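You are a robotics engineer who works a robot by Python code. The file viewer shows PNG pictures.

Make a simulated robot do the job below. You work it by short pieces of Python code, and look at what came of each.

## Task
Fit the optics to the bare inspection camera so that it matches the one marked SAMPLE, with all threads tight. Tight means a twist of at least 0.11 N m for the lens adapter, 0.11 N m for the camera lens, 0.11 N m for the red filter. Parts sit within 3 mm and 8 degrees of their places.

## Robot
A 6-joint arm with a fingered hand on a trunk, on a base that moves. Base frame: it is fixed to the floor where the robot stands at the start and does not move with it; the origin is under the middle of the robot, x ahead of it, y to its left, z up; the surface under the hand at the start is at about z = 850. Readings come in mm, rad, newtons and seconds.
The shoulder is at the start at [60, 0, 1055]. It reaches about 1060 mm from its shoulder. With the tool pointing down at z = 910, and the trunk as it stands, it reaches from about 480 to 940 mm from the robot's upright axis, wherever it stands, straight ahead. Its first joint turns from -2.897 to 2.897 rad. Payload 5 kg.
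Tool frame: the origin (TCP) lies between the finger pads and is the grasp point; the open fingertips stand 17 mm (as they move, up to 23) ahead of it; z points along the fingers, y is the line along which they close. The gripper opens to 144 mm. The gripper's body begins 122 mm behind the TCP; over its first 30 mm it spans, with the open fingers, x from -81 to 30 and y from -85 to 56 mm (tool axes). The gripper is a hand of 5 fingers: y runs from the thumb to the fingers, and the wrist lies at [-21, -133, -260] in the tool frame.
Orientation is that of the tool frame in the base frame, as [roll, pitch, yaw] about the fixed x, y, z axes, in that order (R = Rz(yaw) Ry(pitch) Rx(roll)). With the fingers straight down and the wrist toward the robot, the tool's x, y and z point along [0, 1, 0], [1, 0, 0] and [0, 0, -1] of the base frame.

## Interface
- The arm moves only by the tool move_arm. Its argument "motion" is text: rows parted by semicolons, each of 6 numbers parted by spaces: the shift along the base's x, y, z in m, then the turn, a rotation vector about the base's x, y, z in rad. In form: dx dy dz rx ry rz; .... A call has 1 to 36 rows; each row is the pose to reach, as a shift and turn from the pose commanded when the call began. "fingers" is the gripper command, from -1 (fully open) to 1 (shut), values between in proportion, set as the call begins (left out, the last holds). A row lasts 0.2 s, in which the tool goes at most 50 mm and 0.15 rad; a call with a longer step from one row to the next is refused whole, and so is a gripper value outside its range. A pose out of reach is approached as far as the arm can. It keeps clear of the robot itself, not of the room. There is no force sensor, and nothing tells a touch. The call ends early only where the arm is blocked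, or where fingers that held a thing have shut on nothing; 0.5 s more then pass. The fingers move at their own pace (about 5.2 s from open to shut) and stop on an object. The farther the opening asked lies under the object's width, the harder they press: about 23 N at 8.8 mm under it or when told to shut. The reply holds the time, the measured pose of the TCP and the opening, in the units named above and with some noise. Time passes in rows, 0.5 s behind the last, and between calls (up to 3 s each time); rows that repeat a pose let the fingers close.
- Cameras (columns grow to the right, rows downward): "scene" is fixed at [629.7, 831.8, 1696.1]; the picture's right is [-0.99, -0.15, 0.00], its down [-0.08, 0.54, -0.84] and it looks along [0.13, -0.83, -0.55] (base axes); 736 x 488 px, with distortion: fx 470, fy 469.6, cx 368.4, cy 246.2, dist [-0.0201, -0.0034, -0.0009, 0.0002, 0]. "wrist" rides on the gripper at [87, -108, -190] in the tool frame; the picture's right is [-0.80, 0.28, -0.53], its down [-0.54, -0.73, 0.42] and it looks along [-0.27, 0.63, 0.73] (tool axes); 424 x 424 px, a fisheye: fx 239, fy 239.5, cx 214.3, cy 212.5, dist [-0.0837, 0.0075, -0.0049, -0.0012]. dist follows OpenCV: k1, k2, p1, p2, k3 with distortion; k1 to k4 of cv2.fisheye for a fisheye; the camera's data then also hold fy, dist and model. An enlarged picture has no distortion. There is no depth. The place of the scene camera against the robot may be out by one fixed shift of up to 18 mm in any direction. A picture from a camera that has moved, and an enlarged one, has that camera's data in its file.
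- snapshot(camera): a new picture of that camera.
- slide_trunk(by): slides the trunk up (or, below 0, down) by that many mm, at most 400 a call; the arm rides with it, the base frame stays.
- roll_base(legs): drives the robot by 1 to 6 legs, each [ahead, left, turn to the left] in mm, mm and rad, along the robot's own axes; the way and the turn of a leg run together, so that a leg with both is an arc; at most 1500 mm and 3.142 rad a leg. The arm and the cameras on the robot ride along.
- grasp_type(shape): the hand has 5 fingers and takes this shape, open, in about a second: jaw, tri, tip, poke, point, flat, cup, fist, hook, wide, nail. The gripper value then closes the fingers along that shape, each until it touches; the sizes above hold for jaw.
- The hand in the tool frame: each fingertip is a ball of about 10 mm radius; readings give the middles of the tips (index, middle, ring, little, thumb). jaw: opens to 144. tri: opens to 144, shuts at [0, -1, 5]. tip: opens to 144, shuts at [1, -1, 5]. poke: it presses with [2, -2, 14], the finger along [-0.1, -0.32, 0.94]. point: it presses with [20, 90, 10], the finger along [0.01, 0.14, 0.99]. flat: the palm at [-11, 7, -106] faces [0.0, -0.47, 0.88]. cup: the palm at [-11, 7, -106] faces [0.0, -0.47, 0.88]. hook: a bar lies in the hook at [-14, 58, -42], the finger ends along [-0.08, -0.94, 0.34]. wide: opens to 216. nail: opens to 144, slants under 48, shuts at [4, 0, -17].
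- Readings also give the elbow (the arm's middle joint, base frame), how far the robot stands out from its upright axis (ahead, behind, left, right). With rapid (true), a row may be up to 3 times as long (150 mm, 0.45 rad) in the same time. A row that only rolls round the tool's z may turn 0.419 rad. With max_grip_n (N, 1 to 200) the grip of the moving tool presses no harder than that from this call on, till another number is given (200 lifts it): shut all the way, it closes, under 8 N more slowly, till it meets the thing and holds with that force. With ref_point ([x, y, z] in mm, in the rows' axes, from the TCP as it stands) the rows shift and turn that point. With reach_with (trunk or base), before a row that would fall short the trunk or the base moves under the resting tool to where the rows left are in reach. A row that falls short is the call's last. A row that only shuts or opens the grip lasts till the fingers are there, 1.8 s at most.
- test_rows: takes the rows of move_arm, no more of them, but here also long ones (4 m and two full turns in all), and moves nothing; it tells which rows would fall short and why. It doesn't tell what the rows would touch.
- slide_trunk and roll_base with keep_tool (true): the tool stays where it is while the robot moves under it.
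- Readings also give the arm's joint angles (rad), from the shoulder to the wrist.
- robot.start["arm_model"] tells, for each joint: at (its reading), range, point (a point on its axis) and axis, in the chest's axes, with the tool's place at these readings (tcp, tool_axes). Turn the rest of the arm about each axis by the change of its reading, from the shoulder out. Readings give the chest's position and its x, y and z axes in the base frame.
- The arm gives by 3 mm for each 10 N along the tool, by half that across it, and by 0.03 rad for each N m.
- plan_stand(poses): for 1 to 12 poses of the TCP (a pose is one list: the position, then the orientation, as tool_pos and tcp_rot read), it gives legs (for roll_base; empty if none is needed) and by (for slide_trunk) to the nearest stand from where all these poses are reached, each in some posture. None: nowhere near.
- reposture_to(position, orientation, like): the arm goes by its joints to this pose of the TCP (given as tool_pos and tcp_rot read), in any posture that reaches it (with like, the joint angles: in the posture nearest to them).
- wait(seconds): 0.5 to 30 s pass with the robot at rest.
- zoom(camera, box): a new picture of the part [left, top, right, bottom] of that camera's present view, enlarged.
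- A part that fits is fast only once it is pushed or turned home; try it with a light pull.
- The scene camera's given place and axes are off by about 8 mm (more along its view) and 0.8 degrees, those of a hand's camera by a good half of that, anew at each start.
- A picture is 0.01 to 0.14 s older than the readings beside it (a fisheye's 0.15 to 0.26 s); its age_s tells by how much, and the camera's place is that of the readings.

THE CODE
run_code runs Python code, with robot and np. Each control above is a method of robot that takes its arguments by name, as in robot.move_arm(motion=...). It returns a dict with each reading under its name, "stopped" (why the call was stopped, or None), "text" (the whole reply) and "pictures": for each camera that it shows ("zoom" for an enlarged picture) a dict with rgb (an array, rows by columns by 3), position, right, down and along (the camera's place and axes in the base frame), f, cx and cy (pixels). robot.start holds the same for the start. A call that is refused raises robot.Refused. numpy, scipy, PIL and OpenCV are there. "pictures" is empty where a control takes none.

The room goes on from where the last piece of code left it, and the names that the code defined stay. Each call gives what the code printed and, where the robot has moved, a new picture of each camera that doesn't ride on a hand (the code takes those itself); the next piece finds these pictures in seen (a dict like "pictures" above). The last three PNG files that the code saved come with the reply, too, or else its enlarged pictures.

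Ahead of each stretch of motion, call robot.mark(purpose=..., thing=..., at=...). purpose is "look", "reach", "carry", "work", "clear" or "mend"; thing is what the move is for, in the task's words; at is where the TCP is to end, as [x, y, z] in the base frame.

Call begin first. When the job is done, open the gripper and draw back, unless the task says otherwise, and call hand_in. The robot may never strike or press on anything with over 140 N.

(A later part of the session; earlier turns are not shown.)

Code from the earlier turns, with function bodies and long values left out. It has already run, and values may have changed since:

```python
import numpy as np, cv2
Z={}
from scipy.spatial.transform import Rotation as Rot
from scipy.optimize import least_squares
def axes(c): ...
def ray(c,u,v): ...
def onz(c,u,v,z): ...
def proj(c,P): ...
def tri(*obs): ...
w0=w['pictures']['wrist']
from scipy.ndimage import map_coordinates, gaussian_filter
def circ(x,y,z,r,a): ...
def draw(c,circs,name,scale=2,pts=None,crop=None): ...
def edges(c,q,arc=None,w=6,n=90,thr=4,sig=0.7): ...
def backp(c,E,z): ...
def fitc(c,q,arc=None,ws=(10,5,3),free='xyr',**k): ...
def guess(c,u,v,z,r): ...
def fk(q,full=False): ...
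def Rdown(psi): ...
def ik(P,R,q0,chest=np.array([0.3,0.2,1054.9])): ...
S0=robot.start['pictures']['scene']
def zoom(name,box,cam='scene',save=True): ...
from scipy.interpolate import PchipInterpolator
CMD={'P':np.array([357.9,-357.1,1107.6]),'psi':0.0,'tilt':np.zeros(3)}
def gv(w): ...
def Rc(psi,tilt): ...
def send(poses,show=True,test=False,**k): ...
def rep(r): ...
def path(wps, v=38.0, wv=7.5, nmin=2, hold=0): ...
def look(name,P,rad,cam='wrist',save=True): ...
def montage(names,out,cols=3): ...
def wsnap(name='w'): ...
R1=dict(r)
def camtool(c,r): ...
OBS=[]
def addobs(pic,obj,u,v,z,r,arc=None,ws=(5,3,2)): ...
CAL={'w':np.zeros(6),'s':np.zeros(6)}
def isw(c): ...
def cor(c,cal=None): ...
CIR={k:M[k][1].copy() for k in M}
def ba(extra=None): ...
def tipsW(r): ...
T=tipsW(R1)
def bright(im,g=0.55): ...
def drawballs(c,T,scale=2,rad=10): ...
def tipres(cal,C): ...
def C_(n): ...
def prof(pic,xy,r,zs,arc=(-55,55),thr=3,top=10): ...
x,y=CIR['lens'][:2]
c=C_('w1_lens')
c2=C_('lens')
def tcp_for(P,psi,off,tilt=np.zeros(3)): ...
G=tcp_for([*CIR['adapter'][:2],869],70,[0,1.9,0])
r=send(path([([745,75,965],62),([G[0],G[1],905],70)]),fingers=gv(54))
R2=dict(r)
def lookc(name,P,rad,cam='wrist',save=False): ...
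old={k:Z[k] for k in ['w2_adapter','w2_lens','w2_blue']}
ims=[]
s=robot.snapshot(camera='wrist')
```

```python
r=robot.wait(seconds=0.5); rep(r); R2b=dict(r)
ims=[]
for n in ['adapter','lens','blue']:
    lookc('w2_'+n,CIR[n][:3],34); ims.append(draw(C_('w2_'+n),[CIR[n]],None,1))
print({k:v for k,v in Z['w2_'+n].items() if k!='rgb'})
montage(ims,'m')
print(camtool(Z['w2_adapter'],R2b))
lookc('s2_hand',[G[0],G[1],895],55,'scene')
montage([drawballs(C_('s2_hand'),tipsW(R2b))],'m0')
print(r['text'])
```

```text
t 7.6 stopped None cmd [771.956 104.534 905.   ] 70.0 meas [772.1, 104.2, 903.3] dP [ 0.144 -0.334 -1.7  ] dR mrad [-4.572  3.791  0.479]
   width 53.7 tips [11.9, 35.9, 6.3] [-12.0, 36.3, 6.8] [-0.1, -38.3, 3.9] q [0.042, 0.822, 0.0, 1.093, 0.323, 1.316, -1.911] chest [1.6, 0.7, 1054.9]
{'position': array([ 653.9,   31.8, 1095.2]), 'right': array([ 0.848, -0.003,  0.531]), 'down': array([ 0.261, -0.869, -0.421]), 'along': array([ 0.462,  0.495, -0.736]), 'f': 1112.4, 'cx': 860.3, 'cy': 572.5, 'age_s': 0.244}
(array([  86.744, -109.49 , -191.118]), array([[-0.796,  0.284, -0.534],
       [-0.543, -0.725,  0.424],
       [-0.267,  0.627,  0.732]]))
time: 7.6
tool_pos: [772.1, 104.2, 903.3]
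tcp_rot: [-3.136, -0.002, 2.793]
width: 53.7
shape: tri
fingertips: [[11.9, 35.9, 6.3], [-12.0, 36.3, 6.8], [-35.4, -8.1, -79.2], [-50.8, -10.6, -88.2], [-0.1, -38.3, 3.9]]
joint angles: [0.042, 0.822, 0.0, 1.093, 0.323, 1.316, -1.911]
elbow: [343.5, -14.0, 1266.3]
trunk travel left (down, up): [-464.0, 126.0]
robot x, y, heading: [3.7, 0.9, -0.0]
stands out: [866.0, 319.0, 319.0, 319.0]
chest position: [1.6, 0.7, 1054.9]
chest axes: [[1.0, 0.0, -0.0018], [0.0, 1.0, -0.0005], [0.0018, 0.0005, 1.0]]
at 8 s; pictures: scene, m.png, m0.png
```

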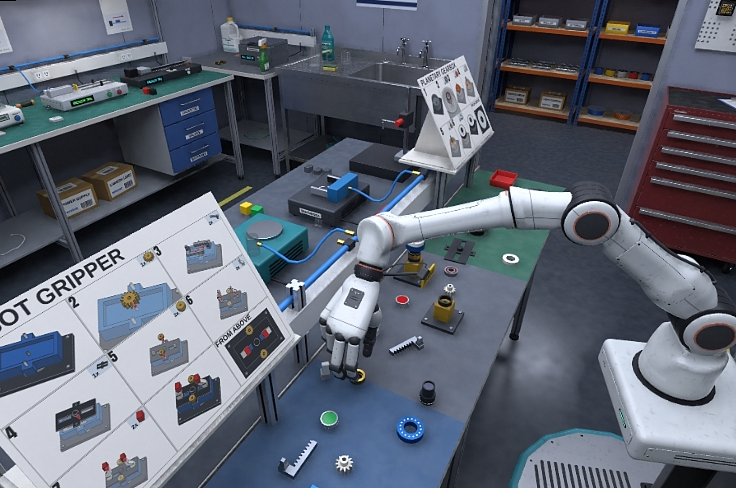

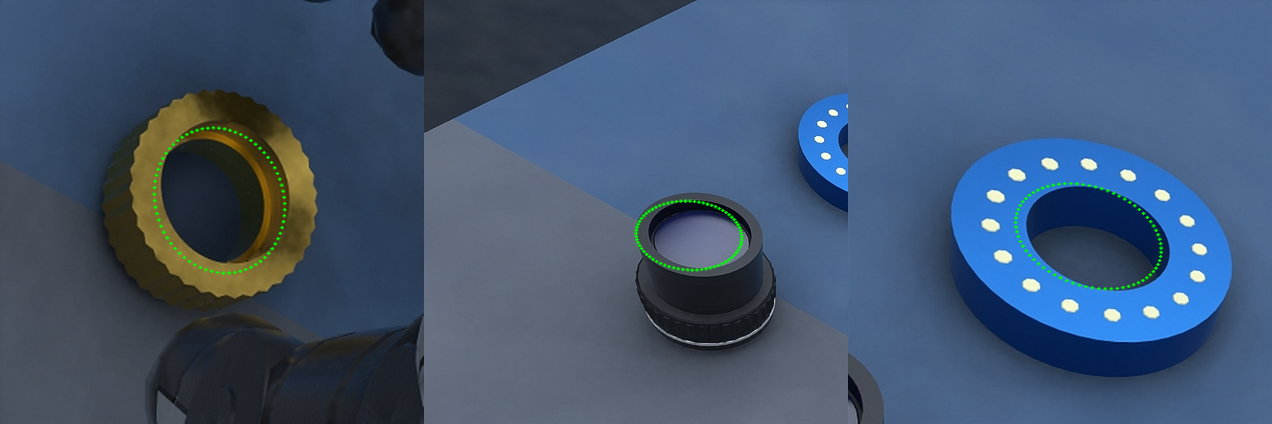

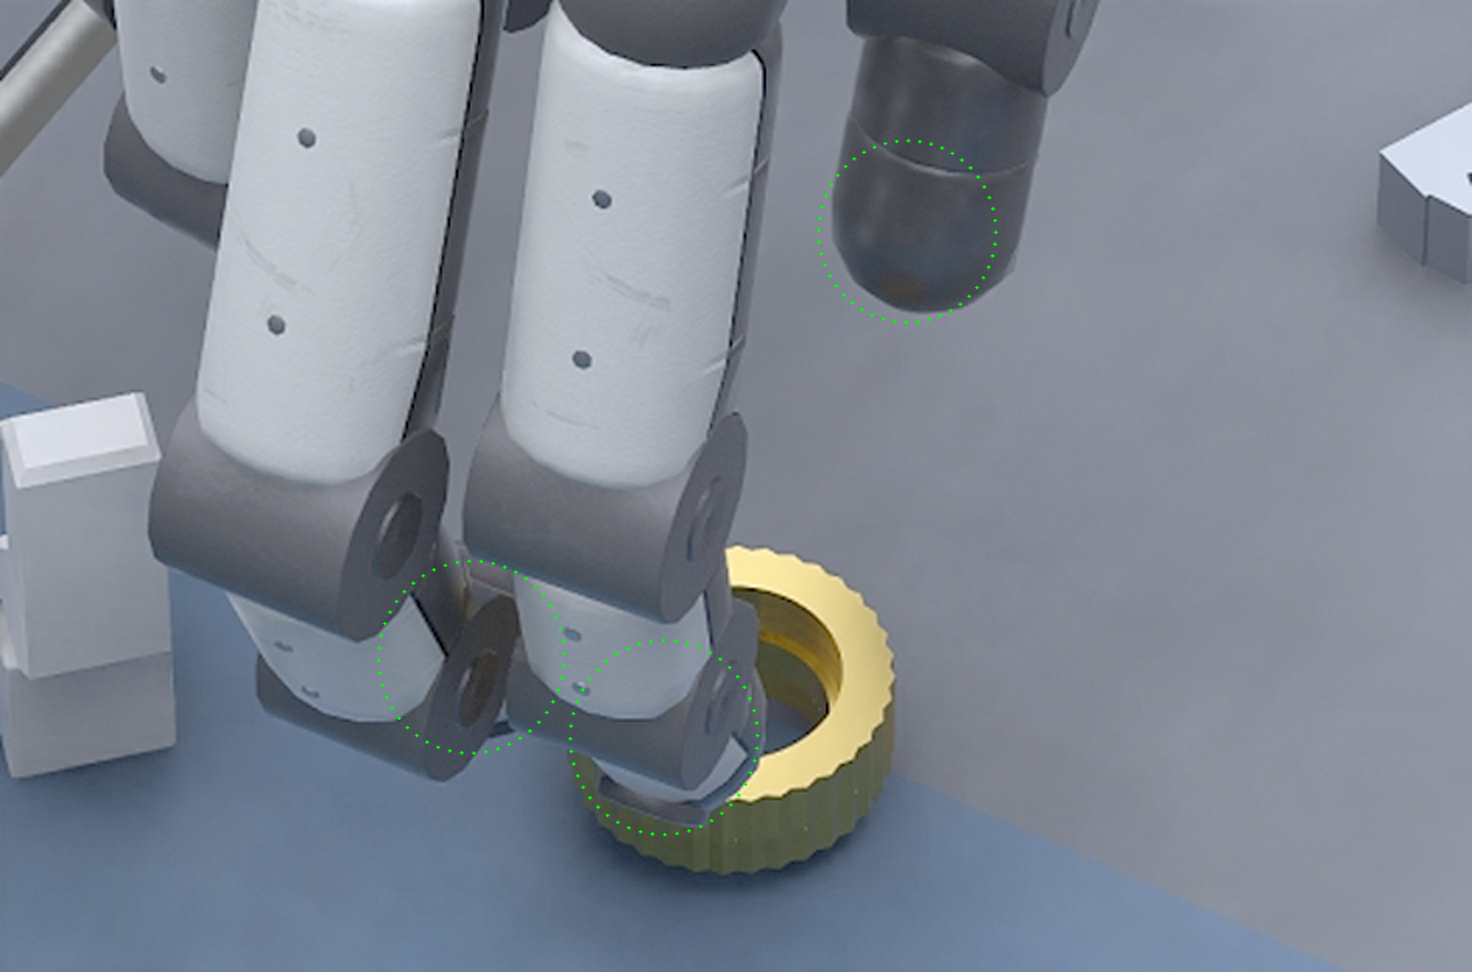

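```python
def addobs2(pic,obj,u=None,v=None,arc=None,ws=(6,4,2)):
    c=C_(pic); q0=CIR[obj] if u is None else guess(c,u,v,*CIR[obj][2:]); q,e=fitc(c,q0,arc=arc,ws=ws); E=edges(c,q,arc,1.5)
    P=backp(c,E,q[2]); d=np.hypot(P[:,0]-q[0],P[:,1]-q[1])-q[3]; E=E[abs(d)<0.3]
    OBS[:]=[o for o in OBS if (o[0],o[1])!=(pic,obj)]; OBS.append((pic,obj,E)); print(pic,obj,q,round(e,2),len(E)); return draw(c,[q],None,1)
montage([addobs2('w2_adapter','adapter',225,191,ws=(4,3,2)),addobs2('w2_lens','lens',699-424,231),addobs2('w2_blue','blue',1098-848,238)],'m')
VS={'w0':(0.5,1.2),'w1':(1.5,3),'w2':(0.5,1.2)}; VE={}
def vcor(c,e):
    d=dict(c); d['position']=c['position']+e[:3]; d['right'],d['down'],d['along']=axes(c)@Rot.from_rotvec(e[3:]/1000).as_matrix().T; return d
NOM_P=np.array([87,-108,-190.]); A_=np.mean([camtool(Z['w1'],R1)[1],camtool(w0,robot.start)[1],camtool(Z['w2_adapter'],R2b)[1],camtool(old['w2_adapter'],R2)[1]],0); U,_,Vt=np.linalg.svd(A_); NOM_A=U@Vt
def intool(c):
    d=dict(c); d['position']=NOM_P; d['right'],d['down'],d['along']=NOM_A; return d
ft=np.array(R1['fingertips']); T2=tipsW(R2b)
TIPW=[('w1_f',ft[0],246,301),('w1_f',ft[1],491,468),('w1_t',ft[4],357,376)]
TIPS=[('s1_hand',T[2],1150,579),('s1_hand',T[0],507,785),('s2_hand',T2[2],929,214)]
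def ba():
    names=sorted(set(o[1] for o in OBS)); vs=list(VS)
    def un(x):
        k=12+4*len(names); return {'w':x[:6],'s':x[6:12]},{n:x[12+4*i:16+4*i] for i,n in enumerate(names)},{v:x[k+6*i:k+6*i+6] for i,v in enumerate(vs)}
    def one(pic,cal,V,q,E):
        c=cor(Z[pic],cal); v=pic.split('_')[0]
        if v in V: c=vcor(c,V[v])
        P=backp(c,E,q[2]); return np.hypot(P[:,0]-q[0],P[:,1]-q[1])-q[3]
    def tr(cal):
        out=[]
        for L,sg in ((TIPW,0.6),(TIPS,1.0)):
            for pic,P,u,v in L:
                c=cor(intool(Z[pic]) if L is TIPW else Z[pic],cal); out.append((proj(c,P)[0]-(np.array([u,v])+.5)/2+.5)*((P-c['position'])@c['along'])/c['f']/sg)
        return np.concatenate(out)
    def res(x):
        cal,C,V=un(x); out=[x[:3]/[4,4,7],x[3:6]/6,x[6:9]/12,x[9:12]/12,tr(cal),[(C['red'][2]-C['green'][2])/0.1,(C['blue'][2]-C['white'][2]-4)/0.2]]
        for v in vs: out+= [V[v][:3]/VS[v][0],V[v][3:]/VS[v][1]]
        for pic,obj,E in OBS: out.append(one(pic,cal,V,C[obj],E[::2])/0.08/np.sqrt(len(E)/4))
        return np.concatenate(out)
    s=least_squares(res,np.r_[CAL['w'],CAL['s'],np.concatenate([CIR[n] for n in names]),np.zeros(6*len(vs))])
    cal,C,V=un(s.x); CAL.update(cal); CIR.update(C); VE.update(V); sd=np.sqrt(np.diag(np.linalg.inv(s.jac.T@s.jac))); cs,Cs,_=un(sd)
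    print('cost',s.cost,'\nw',cal['w'],cs['w'],'\ns',cal['s'],cs['s'],'\n',V,'\n',tr(cal))
    for n in names: print(n,C[n],Cs[n])
    print([(pic,obj,round(float(np.sqrt(np.mean(one(pic,cal,V,C[obj],E)**2))),2)) for pic,obj,E in OBS])
ba()
def tool_from_cam(c):
    Rm=axes(c).T@NOM_A; return c['position']-Rm@NOM_P,Rm
c=vcor(Z['w2_adapter'],VE['w2']); P,Rm=tool_from_cam(c); print('tcp by cam',P,1000*Rot.from_matrix(Rm@Rc(70,np.zeros(3)).T).as_rotvec(),'adapter in tool',Rm.T@(CIR['adapter'][:3]-P))
```

```text
w2_adapter adapter [773.635 107.93  866.919  12.471] 0.04 81
w2_lens lens [613.816 139.322 901.912  11.179] 0.05 87
w2_blue blue [643.238 222.199 865.498  14.131] 0.05 90
cost 27.661476705977762 
w [ 4.171  3.356  7.386 -0.264  1.982 -1.301] [0.462 0.477 0.688 1.35  1.471 1.39 ] 
s [ -8.001  -6.289   0.805  -2.02   -1.482 -12.477] [1.629 1.167 1.464 0.951 1.458 1.111] 
 {'w0': array([-0.135, -0.229, -0.231, -0.568, -0.062, -0.499]), 'w1': array([ 1.759,  0.836, -0.359, -0.645,  1.65 ,  1.101]), 'w2': array([-0.008,  0.097,  0.385,  0.677,  0.021,  0.017])} 
 [-0.535 -0.205 -1.256 -0.315  1.31   0.799 -0.274 -0.521  0.796 -0.334 -0.757  0.324]
adapter [774.165 108.216 865.93   12.628] [0.564 0.565 0.732 0.033]
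blue [642.029 224.018 864.046  14.325] [0.559 0.559 0.731 0.034]
green [811.037 231.169 865.072  15.716] [0.65  0.663 0.736 0.045]
lens [612.289 139.762 900.773  11.337] [0.484 0.497 0.711 0.036]
mount [ 586.65  -131.652  921.834   14.609] [0.471 0.475 0.685 0.038]
red [ 700.521 -178.874  865.112   15.71 ] [0.578 0.534 0.733 0.045]
sred [ 681.769 -313.214  991.968   15.705] [0.641 0.608 0.677 0.039]
white [ 384.012 -444.645  860.002   14.293] [0.781 0.782 0.752 0.044]
[('bare', 'mount', 0.11), ('adapter', 'adapter', 0.06), ('lens', 'lens', 0.09), ('lens', 'blue', 0.07), ('white', 'white', 0.08), ('red', 'red', 0.07), ('sample2', 'sred', 0.09), ('green', 'green', 0.04), ('w0_mount', 'mount', 0.08), ('w0_red', 'red', 0.09), ('w0_white', 'white', 0.06), ('w0_sred', 'sred', 0.08), ('w0_adapter', 'adapter', 0.11), ('w0_lens', 'blue', 0.12), ('w1_mount', 'mount', 0.05), ('w1_sred', 'sred', 0.08), ('w1_adapter', 'adapter', 0.08), ('w1_lens', 'lens', 0.06), ('w1_blue', 'blue', 0.07), ('w1_green', 'green', 0.09), ('w2_adapter', 'adapter', 0.05), ('w2_lens', 'lens', 0.06), ('w2_blue', 'blue', 0.05)]
tcp by cam [771.535 103.152 904.745] [-3.488  4.954  1.602] adapter in tool [-0.884  5.85  38.785]
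at 8 s; pictures: m.png
```

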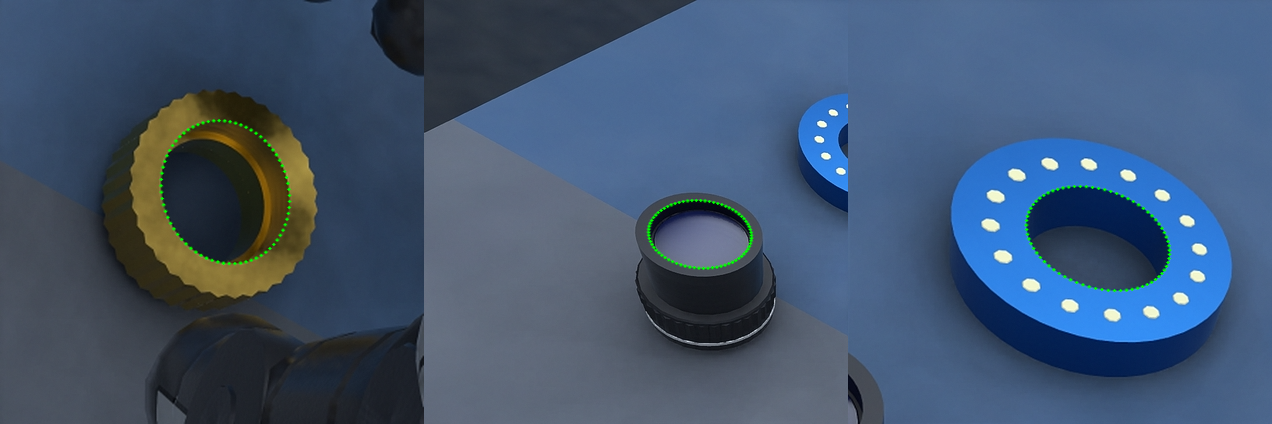

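```python
def path(wps,v=38.,wv=7.5,nmin=3,hold=0,tail=(0.7,0.4,0.15,0.02),head=(0.4,0.8)):
    X=[np.r_[CMD['P'],CMD['psi'],CMD['tilt']]]
    for w_ in wps: X.append(np.r_[w_[0],w_[1],w_[2] if len(w_)>2 else X[-1][4:]])
    X=np.array(X,float)
    cost=lambda D: np.maximum(np.linalg.norm(D[:,:3],axis=1)/v,np.hypot(D[:,3],np.degrees(np.linalg.norm(D[:,4:],axis=1)))/wv)+1e-9
    s=np.r_[0,np.cumsum(cost(np.diff(X,axis=0)))]
    f=PchipInterpolator(s,X); ss=np.linspace(0,s[-1],400); Y=f(ss); L=np.r_[0,np.cumsum(cost(np.diff(Y,axis=0)))]
    n=max(nmin,int(np.ceil(L[-1])))
    while True:
        a=np.ones(n); a[:len(head)]=head[:n]; b=np.ones(n); b[-len(tail):]=tail[-n:]; wgt=np.minimum(a,b)
        if wgt.sum()>=L[-1]: break
        n+=1
    u=np.cumsum(wgt)/wgt.sum()*L[-1]; Y=f(np.interp(u,L,ss)); Y[-1]=X[-1]
    out=[(y[:3],y[3],y[4:]) for y in Y]
    return out+[out[-1]]*hold
def here(n=1): return [(CMD['P'].copy(),CMD['psi'],CMD['tilt'].copy())]*n
G=CMD['P']+Rc(70,np.zeros(3))@np.array([-0.7,3.0,0]); G[2]=869.2
robot.mark(purpose='reach',thing='lens adapter',at=G.tolist())
r=send(path([(G+[0,0,14],70),(G,70)],v=14),fingers=gv(48))
r=send(here(1),fingers=1,max_grip_n=15)
lookc('w3_adapter',CIR['adapter'][:3],45); lookc('s3',CIR['adapter'][:3],45,'scene')
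montage([drawballs(cor(intool(Z['w3_adapter'])),np.array(r['fingertips'])[[0,1,4]]),draw(C_('w3_adapter'),[CIR['adapter']],None,2)],'m'); draw(C_('s3'),[CIR['adapter']],'m0',1)
print(tool_from_cam(Z['w3_adapter'])[0])
```

```text
t 9.0 stopped None cmd [773.64  107.114 869.2  ] 70.0 meas [773.5, 107.3, 868.6] dP [-0.14   0.186 -0.6  ] dR mrad [-3.889  5.671  0.484]
   width 49.6 tips [11.7, 34.4, 5.0] [-11.6, 33.9, 4.4] [0.0, -35.6, 4.2] q [0.037, 0.866, 0.0, 1.108, 0.361, 1.257, -1.929] chest [1.6, 0.7, 1054.9]
t 10.9 stopped None cmd [773.64  107.114 869.2  ] 70.0 meas [773.5, 107.3, 868.8] dP [-0.14   0.186 -0.4  ] dR mrad [-4.572  3.791  0.479]
   width 31.1 tips [11.6, 24.7, 5.2] [-11.9, 23.5, 4.4] [-0.9, -26.5, 3.6] q [0.037, 0.864, 0.0, 1.108, 0.361, 1.257, -1.93] chest [1.6, 0.7, 1054.9]
[773.31  105.056 869.826]
at 11 s; pictures: scene, m.png, m0.png
```

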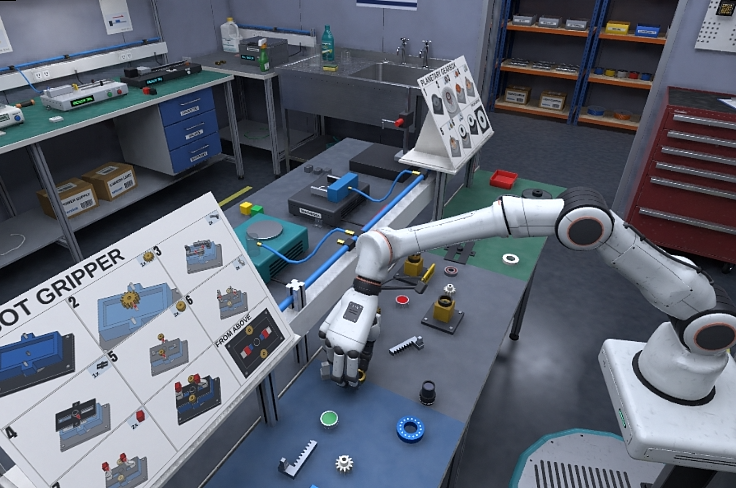

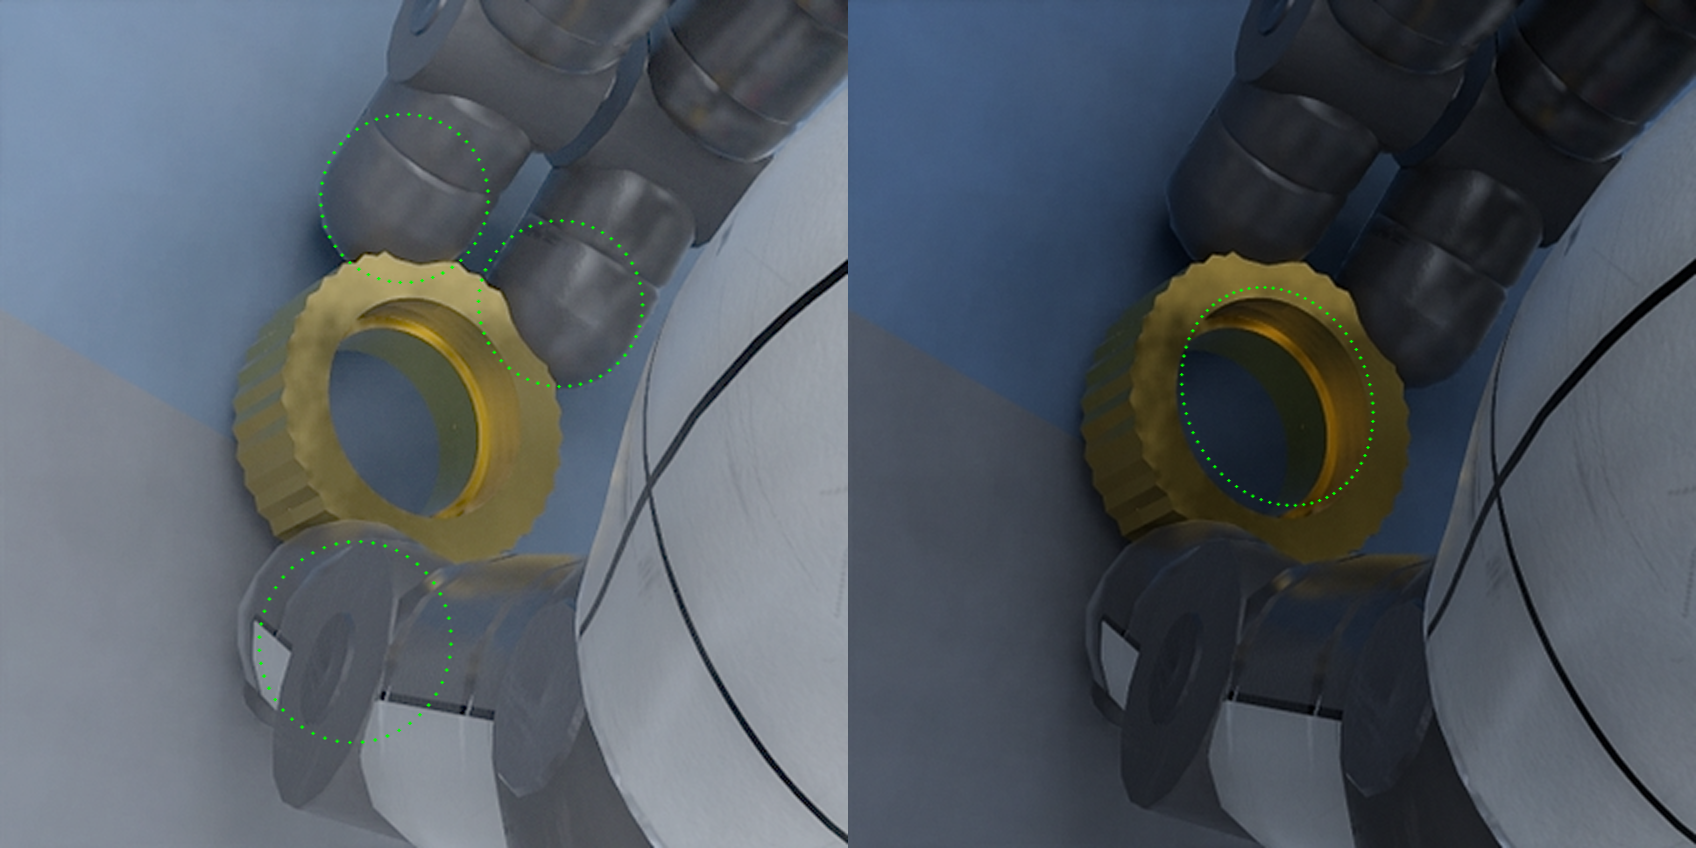

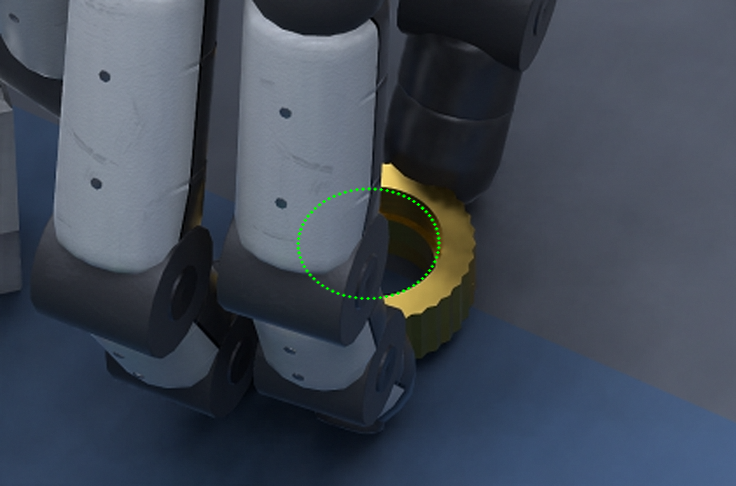

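```python
R3=dict(r)
def camW(pic,r):
    c=cor(intool(Z[pic])); Rm=Rot.from_euler('xyz',r['tcp_rot']).as_matrix(); d=dict(c)
    d['position']=np.array(r['tool_pos'])+Rm@c['position']; d['right'],d['down'],d['along']=axes(c)@Rm.T; return d
c=camW('w3_adapter',R3); q,e=fitc(c,CIR['adapter'],free='xyz',ws=(4,3,2)); print(q,e)
MT=CIR['mount'].copy()
H=tcp_for([MT[0],MT[1],946.5],98,[-0.3,1.1,0])
robot.mark(purpose='carry',thing='lens adapter',at=[H[0],H[1],940])
r=send(path([(G+[0,0,30],70),([735,55,960],78),([620,-90,980],94),(H+[0,0,14],98),(H,98)],v=32)); R4=dict(r)
lookc('w4',[MT[0],MT[1],932],45); lookc('s4',[MT[0],MT[1],932],45,'scene')
montage([draw(camW('w4',R4),[MT,[*MT[:3],18.5],[MT[0],MT[1],MT[2]-12,18.5]],None,2)],'m'); draw(C_('s4'),[MT,[*MT[:3],18.5]],'m0',2)
print(tool_from_cam(Z['w4'])[0])
```

```text
[773.673 108.937 865.102  12.628] 0.057157111597378574
t 14.5 stopped None cmd [ 586.506 -132.783  946.5  ] 98.0 meas [586.6, -133.8, 947.8] dP [ 0.094 -1.017  1.3  ] dR mrad [ 3.976 -2.469  0.972]
   width 29.3 tips [11.9, 22.9, 4.3] [-13.0, 23.5, 6.4] [-0.2, -25.1, 3.7] q [0.438, 0.588, 0.0, 1.375, -0.082, 1.906, -2.871] chest [1.0, -0.5, 1054.4]
[ 586.739 -136.11   947.509]
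at 14 s; pictures: scene, m.png, m0.png
```

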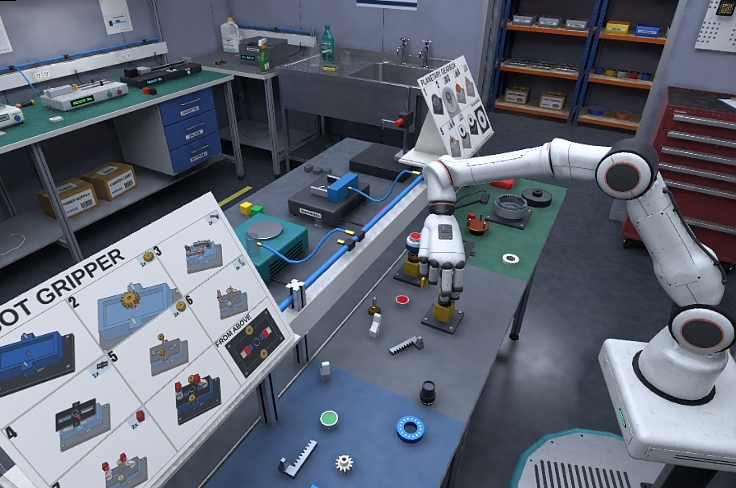

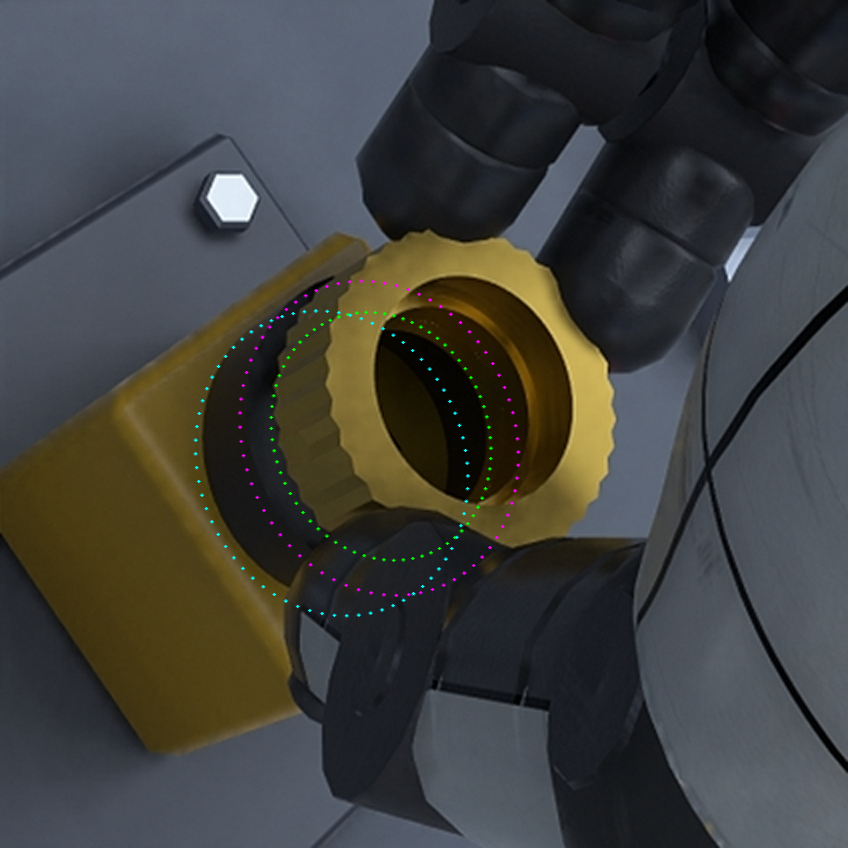

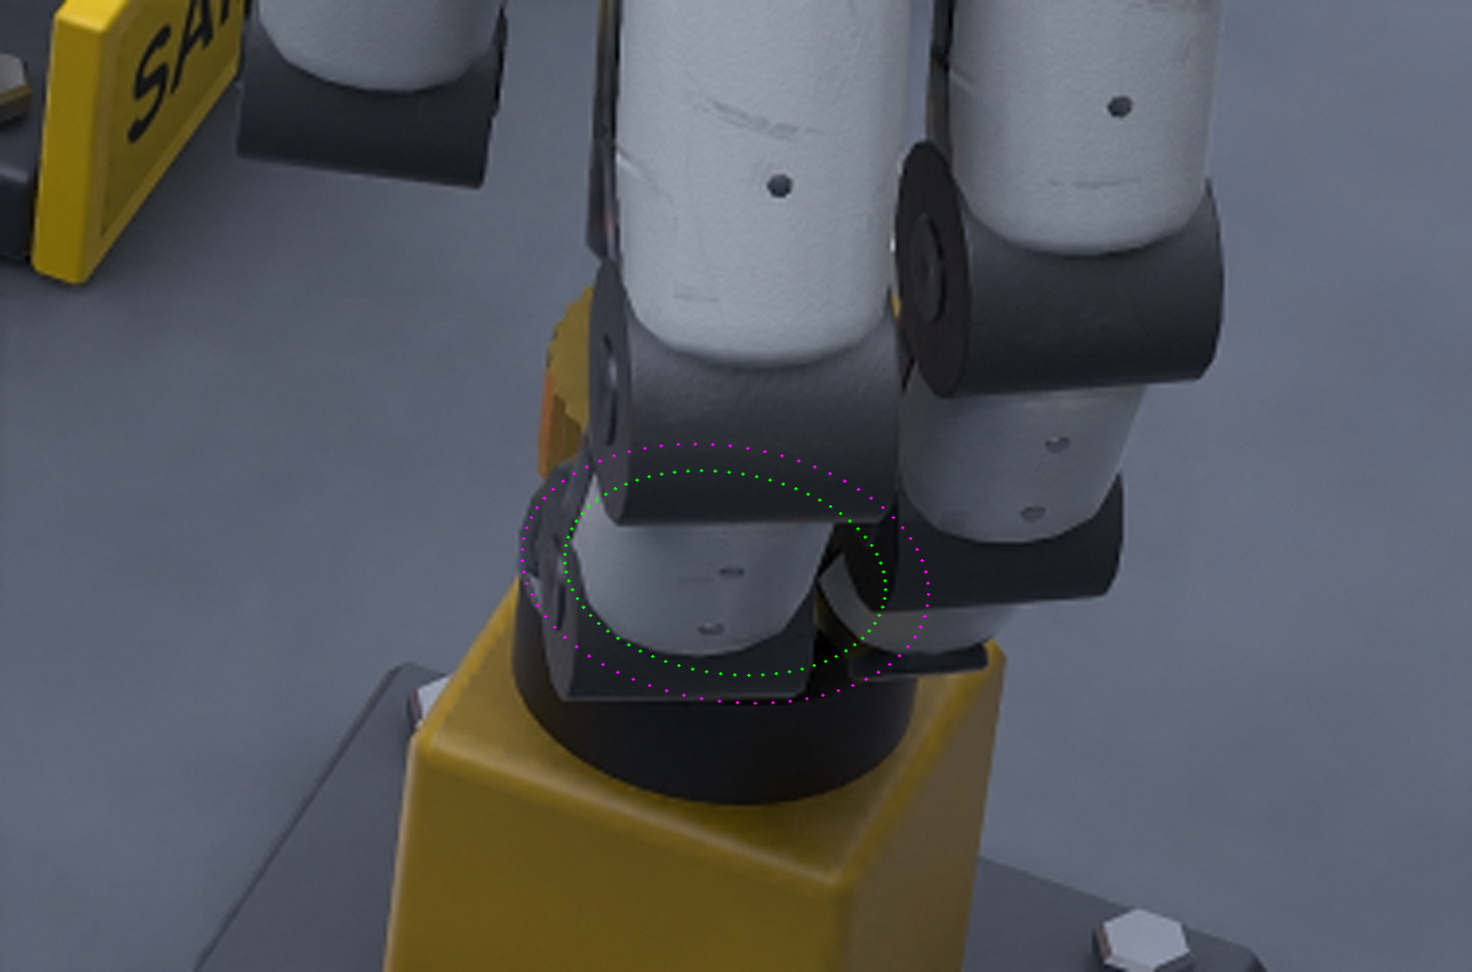

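```python
def subcam(c,pose):
    # camera expressed in the frame of a part: pose = x,y,z,rx,ry (deg)
    Rp=Rot.from_rotvec(np.radians([pose[3],pose[4],0])).as_matrix(); d=dict(c); d['position']=Rp.T@(c['position']-pose[:3]); d['right'],d['down'],d['along']=axes(c)@Rp; return d
def fitpose(views,pose,ws=(5,3,2,1.5),free=(0,1,2,3,4),thr=3):
    # views: list of (cam,[(dz,r,arc),...])
    pose=np.array(pose,float); free=list(free)
    for w_ in ws:
        D=[(c,dz,r_,edges(subcam(c,pose),[0,0,dz,r_],arc,w_,n=(120 if arc is None else int((arc[1]-arc[0])/3)),thr=thr)) for c,L in views for dz,r_,arc in L]
        def res(p):
            pp=pose.copy();pp[free]=p; return np.concatenate([np.linalg.norm(backp(subcam(c,pp),E,dz)[:,:2],axis=1)-r_ for c,dz,r_,E in D if len(E)])
        s=least_squares(res,pose[free],loss='cauchy',f_scale=0.08); pose[free]=s.x
    sd=np.sqrt(np.diag(np.linalg.pinv(s.jac.T@s.jac)))*0.1
    print('  pose',pose,'sd',sd,'med',round(float(np.median(abs(s.fun))),3),'n',len(s.fun)); return pose
def drawp(c,items,scale=2,g=0.6):
    c=dict(c); c['rgb']=bright(c['rgb'],g); im=cv2.resize(c['rgb'],None,fx=scale,fy=scale,interpolation=cv2.INTER_CUBIC).copy()
    cols=[(0,255,0),(255,0,255),(0,255,255),(255,128,0)]
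    for i,(pose,L) in enumerate(items):
        for l in L:
            for u,v in (proj(subcam(c,np.array(pose,float)),circ(0,0,l[0],l[1],np.linspace(0,2*np.pi,60,endpoint=False)))+.5)*scale-.5: cv2.circle(im,(int(u*16),int(v*16)),15,cols[i%4],-1,cv2.LINE_AA,4)
    return im
def br(c,g=0.5): c=dict(c); c['rgb']=bright(c['rgb'],g); return c
lookc('w4b',[MT[0],MT[1],935],30)
c=camW('w4',R4); cb=camW('w4b',R4)
P0=onz(c,237,195,944.5)
pa=fitpose([(c,[(0,12.63,None)]),(cb,[(0,12.63,None)])],[*P0,0,0])
c3=camW('w3_adapter',R3); fitpose([(c3,[(0,12.63,None)])],[*q[:3],0,0])
pm=fitpose([(br(c),[(-12,18.55,(-90,15))])],[*MT[:3],0,0],free=(0,1))
lookc('w4c',[MT[0],MT[1],880],75); cc=camW('w4c',R4)
montage([drawp(cb,[(pa,[(0,12.63),(0,18.2),(-12,18.2)]),(pm,[(0,18.55),(0,14.6),(-12,18.55)])]),drawp(cc,[])],'m')
```

```text
pose [ 586.228 -133.049  944.429   -0.306    0.531] sd [0.097 0.18  0.291 0.177 0.167] med 0.043 n 231
  pose [773.353 108.73  865.644  -0.212   0.504] sd [0.243 0.169 0.433 0.285 0.252] med 0.05 n 104
  pose [ 586.743 -130.084  921.834    0.       0.   ] sd [0.037 0.043] med 0.051 n 34
at 14 s; pictures: m.png
```

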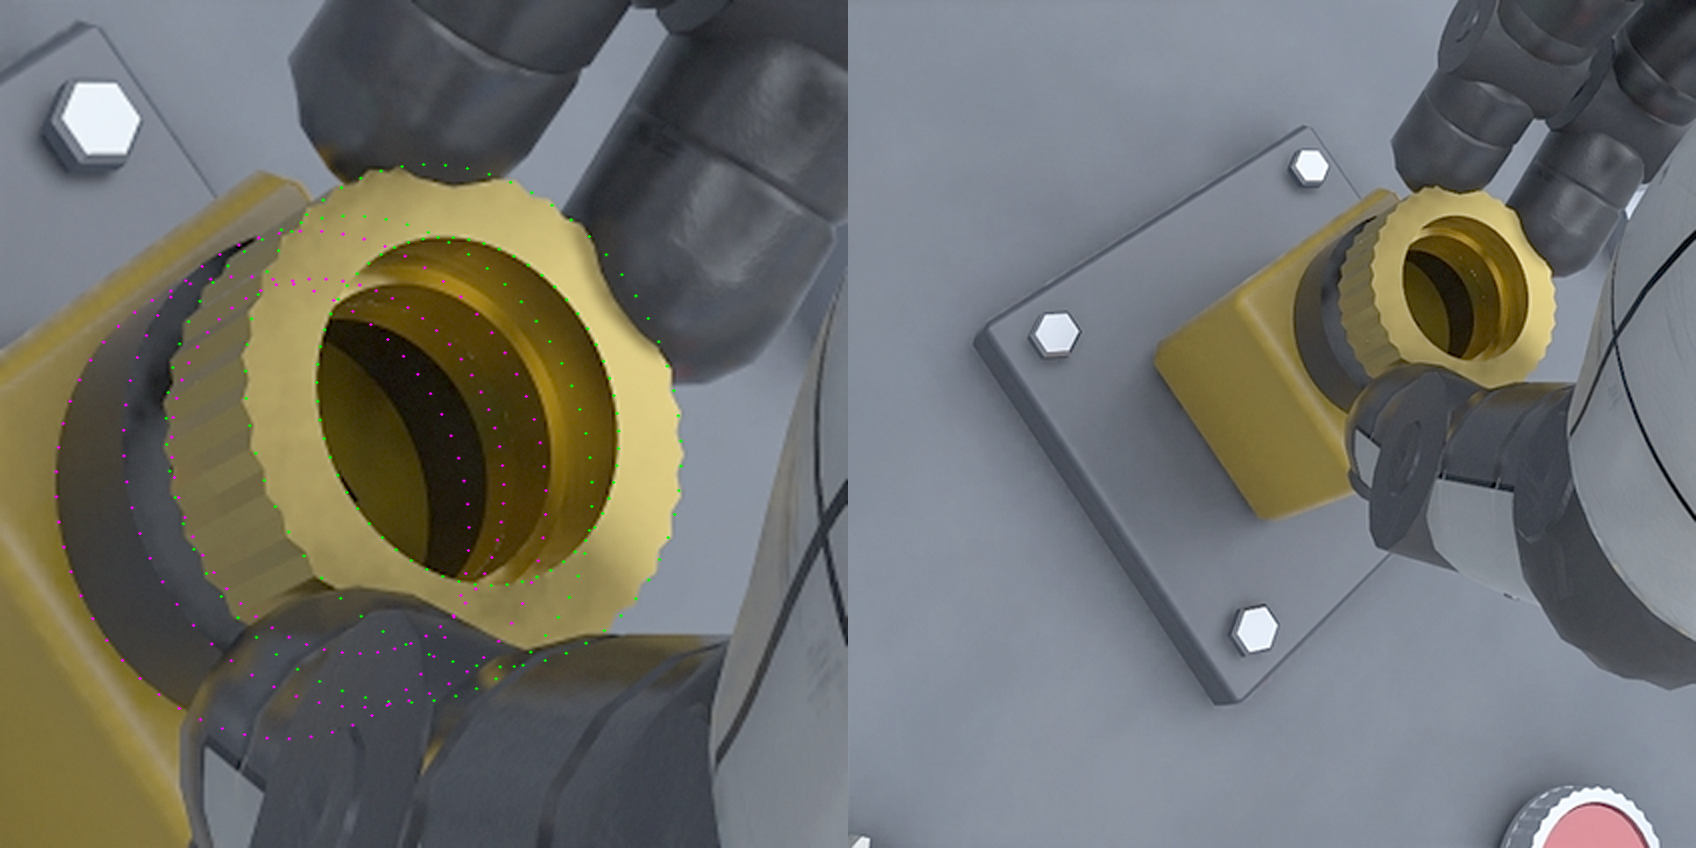

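```python
def blob(c,u,v,rad=16):
    g=c['rgb'].astype(float).mean(2); u0,v0=int(round(u)),int(round(v)); l,t=max(0,u0-rad),max(0,v0-rad)
    p=cv2.resize(g[t:v0+rad+1,l:u0+rad+1],None,fx=6,fy=6,interpolation=cv2.INTER_CUBIC); cu,cv_=(u0-l)*6+3,(v0-t)*6+3
    hi=np.median(p[cv_-9:cv_+10,cu-9:cu+10]); lo=np.median(np.r_[p[0],p[-1],p[:,0],p[:,-1]])
    n,lab=cv2.connectedComponents((p>hi*0.6+lo*0.4).astype(np.uint8)); m=(lab==lab[cv_,cu]); yy,xx=np.nonzero(m)
    return np.array([(xx.mean()+.5)/6-.5+l,(yy.mean()+.5)/6-.5+t]),m.sum()/36
c1=vcor(C_('w1_plate'),VE['w1']); c0=vcor(C_('w_bare'),VE['w0']); cs=C_('bare')
b1=[blob(c1,u-848,v-848)[0] for u,v in [(997,984),(1138,939),(1177,1082),(1034,1149)]]
b0={0:blob(c0,122,232)[0],2:blob(c0,291,282)[0],3:blob(c0,199,319)[0]}
bs={0:(417,398.5),1:(206.5,322.5),3:(494,266)}
for i in range(4):
    ob=[(c1,*b1[i])]+([(c0,*b0[i])] if i in b0 else [])+([(cs,*bs[i])] if i in bs else []); print(i,tri(*ob))
for zb in (862,863,864):
    B=np.array([onz(c1,*b,zb) for b in b1]); print(zb,B.mean(0),[round(float(np.linalg.norm(B[i]-B[i-1])),2) for i in range(4)],[round(float(np.degrees(np.arctan2(*(B[i]-B.mean(0))[1::-1]))),2) for i in range(4)])
```

```text
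0 (array([565.4, -86.9, 865.9]), [0.2, 0.1, 0.1])
1 (array([ 631.4, -110.2,  866. ]), [0.0, 0.0])
2 (array([ 607.9, -176.1,  866.4]), [0.1, 0.1])
3 (array([ 542.1, -153. ,  866. ]), [0.1, 0.1, 0.1])
862 [ 587.949 -132.239  862.   ] [70.77, 70.8, 70.78, 70.76] [115.69, 25.67, -64.33, -154.31]
863 [ 587.636 -132.094  863.   ] [70.58, 70.61, 70.59, 70.57] [115.69, 25.67, -64.33, -154.31]
864 [ 587.324 -131.95   864.   ] [70.39, 70.42, 70.4, 70.38] [115.69, 25.67, -64.33, -154.31]
at 14 s; pictures: none, as the robot has not moved
```

```python
BOLT=np.array([onz(c1,*b,866.0) for b in b1]); print(BOLT.mean(0),MT)
BOLT[:,:2]+=MT[:2]-BOLT.mean(0)[:2]
def move_cam(c,e,piv):
    Re=Rot.from_rotvec(e[3:]/1000).as_matrix(); d=dict(c); d['position']=piv+Re@(c['position']-piv)+e[:3]; d['right'],d['down'],d['along']=axes(c)@Re.T; return d
def resect(pic,r,extra=[]):
    c=camW(pic,r); piv=np.array(r['tool_pos']); ob=[]
    for i,B in enumerate(BOLT):
        u,v=proj(c,B)[0]
        if not(12<u<412 and 12<v<412): continue
        exp=cv2.contourArea(proj(c,circ(*B,4.6,np.arange(6)*np.pi/3)).astype(np.float32))
        try: p,a=blob(c,u,v,int(np.sqrt(exp))+3); p,a=blob(c,*p,int(np.sqrt(exp))+3)
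        except Exception: continue
        ok=0.8<a/exp<1.3 and np.hypot(*(p-[u,v]))<12; print('  bolt',i,p-[u,v],round(a/exp,2),ok)
        if ok: ob.append((B,p))
    def res(e):
        d=move_cam(c,e,piv); out=[e[:3]/1.0,e[3:]/2.0]+[(proj(d,B)[0]-p)/0.2 for B,p in ob]
        for pc,q,E in extra:
            P=backp(move_cam(camW(pc,r),e,piv),E,q[2]); out.append((np.hypot(P[:,0]-q[0],P[:,1]-q[1])-q[3])/0.08/np.sqrt(len(E)/2))
        return np.concatenate(out)
    s=least_squares(res,np.zeros(6)); print('  resect',s.x,'sd',np.sqrt(np.diag(np.linalg.inv(s.jac.T@s.jac))),'cost',round(s.cost,2)); return s.x
def camR(pic,r,e): return move_cam(camW(pic,r),e,np.array(r['tool_pos']))
e=resect('w4c',R4)
print('mount R',fitc(vcor(C_('w1_mount'),VE['w1']),[*MT[:3],18.5],free='r',ws=(3,2)),fitc(C_('bare'),[*MT[:3],18.5],free='r',ws=(3,2)))
print('mount base',fitc(vcor(C_('w1_mount'),VE['w1']),[*MT[:2],909.8,18.52],free='z',ws=(3,2),arc=(-70,70)),fitc(C_('bare'),[*MT[:2],909.8,18.52],free='z',ws=(3,2),arc=(-70,70)))
E=edges(br(c),[*pm[:2],909.83,18.55],(-90,15),1.5)
e4=resect('w4c',R4,[('w4',[*MT[:2],909.85,18.52],E)])
for ee in (e,e4): pa=fitpose([(camR('w4',R4,ee),[(0,12.63,None)]),(camR('w4b',R4,ee),[(0,12.63,None)])],pa)
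montage([drawp(C_('s4'),[(pa,[(0,18.2),(-12,18.2)])],4)[400:1200,900:1900]],'m')
```

```text
[ 586.699 -131.66   866.   ] [ 586.65  -131.652  921.834   14.609]
  bolt 0 [ 1.67  -2.925] 0.82 True
  bolt 1 [1.525 3.367] 2.43 False
  bolt 2 [ 1.951 -3.451] 0.82 True
  bolt 3 [ 1.921 -3.273] 0.83 True
  resect [ 0.264 -1.111 -0.915 -0.819 -0.076 -0.321] sd [0.168 0.154 0.283 1.725 1.876 1.01 ] cost 1.27
mount R (array([ 586.65 , -131.652,  921.834,   18.489]), 0.04328532620619541) (array([ 586.65 , -131.652,  921.834,   18.501]), 0.08383986749495165)
mount base (array([ 586.65 , -131.652,  910.155,   18.52 ]), 0.0032714684374894887) (array([ 586.65 , -131.652,  909.994,   18.52 ]), 0.0949945321212109)
  bolt 0 [ 1.67  -2.925] 0.82 True
  bolt 1 [1.525 3.367] 2.43 False
  bolt 2 [ 1.951 -3.451] 0.82 True
  bolt 3 [ 1.921 -3.273] 0.83 True
  resect [ 0.123 -1.114 -0.911 -0.722 -1.561 -0.45 ] sd [0.118 0.144 0.262 1.377 1.352 1.002] cost 2.83
  pose [ 586.515 -134.116  943.439   -0.311    0.49 ] sd [0.097 0.18  0.291 0.178 0.165] med 0.04 n 230
  pose [ 586.367 -134.145  943.485   -0.327    0.436] sd [0.098 0.18  0.292 0.18  0.169] med 0.042 n 230
at 14 s; pictures: m.png
```

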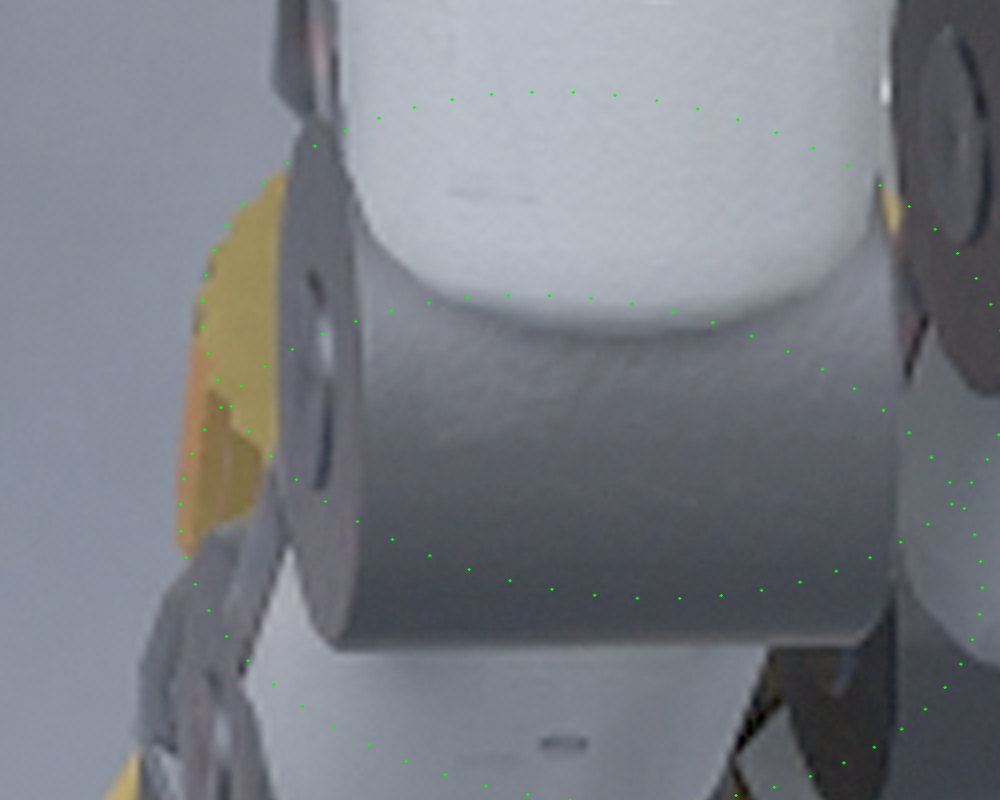

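```python
def resect(pic,r,extra=[],verbose=False):
    c=camW(pic,r); piv=np.array(r['tool_pos']); ob=[]
    for i,B in enumerate(BOLT):
        u,v=proj(c,B)[0]
        if not(12<u<412 and 12<v<412): continue
        exp=cv2.contourArea(proj(c,circ(*B,4.17,np.arange(6)*np.pi/3)).astype(np.float32))
        try: p,a=blob(c,u,v,int(np.sqrt(exp))+4); p,a=blob(c,*p,int(np.sqrt(exp))+4)
        except Exception: continue
        ok=0.88<a/exp<1.15 and np.hypot(*(p-[u,v]))<10
        if verbose: print('  bolt',i,p-[u,v],round(a/exp,2),ok)
        if ok: ob.append((B,p))
    def res(e):
        d=move_cam(c,e,piv); out=[e[:3]/1.0,e[3:]/2.0]+[(proj(d,B)[0]-p)/0.2 for B,p in ob]
        for pc,q,E in extra:
            P=backp(move_cam(camW(pc,r),e,piv),E,q[2]); out.append((np.hypot(P[:,0]-q[0],P[:,1]-q[1])-q[3])/0.08/np.sqrt(len(E)/2))
        return np.concatenate(out)
    s=least_squares(res,np.zeros(6)); print('  resect',len(ob),'bolts',s.x,'sd',np.sqrt(np.diag(np.linalg.inv(s.jac.T@s.jac)))[:3],'cost',round(s.cost,2)); return s.x
def Rr(r): return Rot.from_euler('xyz',r['tcp_rot']).as_matrix()
MEAS={}
def measure(tag,r,off,feat,show,zc=None,rad=32,ws=(8,5,3,1.5),tilt0=(0,0)):
    P=np.array(r['tool_pos'])+Rr(r)@np.array(off); zc=zc or P[2]-7
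    lookc(tag+'c',[MT[0],MT[1],872],72); lookc(tag+'b',[P[0],P[1],zc],rad); lookc(tag+'s',[P[0],P[1],zc],45,'scene')
    e=resect(tag+'c',r); c=camR(tag+'b',r,e)
    p=fitpose([(br(c,0.7),feat)],[*(P+e[:3]),*tilt0],ws=ws)
    o=Rr(r).T@(p[:3]-e[:3]-r['tool_pos']); print('  part-axis',p[:2]-MT[:2],'z',round(p[2],2),'in tool',o)
    MEAS[tag]=(dict(r),e,p)
    s=C_(tag+'s'); u,v=proj(s,[P[0],P[1],zc])[0]*2; l=int(np.clip(u-424,0,1472-848)); t=int(np.clip(v-424,0,972-848))
    montage([drawp(c,[(p,show)]),drawp(s,[(p,show)])[t:t+848,l:l+848]],'m'); return p,o
offA=Rr(R4).T@(pa[:3]-e4[:3]-R4['tool_pos']); print(offA)
Pn=CMD['P']+[0.35,2.5,-7.2]
robot.mark(purpose='carry',thing='lens adapter',at=Pn.tolist())
r=send(path([(Pn+[0,0,4],98),(Pn,98)],v=3))
FA=[(0,12.63,None)]; SA=[(0,12.63),(0,18.2),(-12,18.2)]
pa,offA=measure('a5',r,offA,FA,SA)
```

```text
[0.255 0.799 3.406]
t 16.3 stopped None cmd [ 586.856 -130.283  939.3  ] 98.0 meas [586.9, -130.8, 939.6] dP [ 0.044 -0.517  0.3  ] dR mrad [ 2.275 -4.729  0.97 ]
   width 29.4 tips [11.9, 22.9, 4.3] [-13.0, 22.6, 4.6] [-0.9, -27.0, 4.2] q [0.433, 0.59, 0.0, 1.389, -0.068, 1.883, -2.864] chest [1.0, -0.6, 1054.4]
  resect 3 bolts [-0.12  -1.337  0.019 -0.369  0.413 -0.954] sd [0.153 0.14  0.262] cost 1.19
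  pose [ 586.484 -131.896  936.597    0.015    0.088] sd [0.107 0.183 0.303 0.2   0.22 ] med 0.036 n 118
  part-axis [-0.166 -0.245] z 936.6 in tool [0.275 0.275 3.021]
at 16 s; pictures: scene, m.png
```

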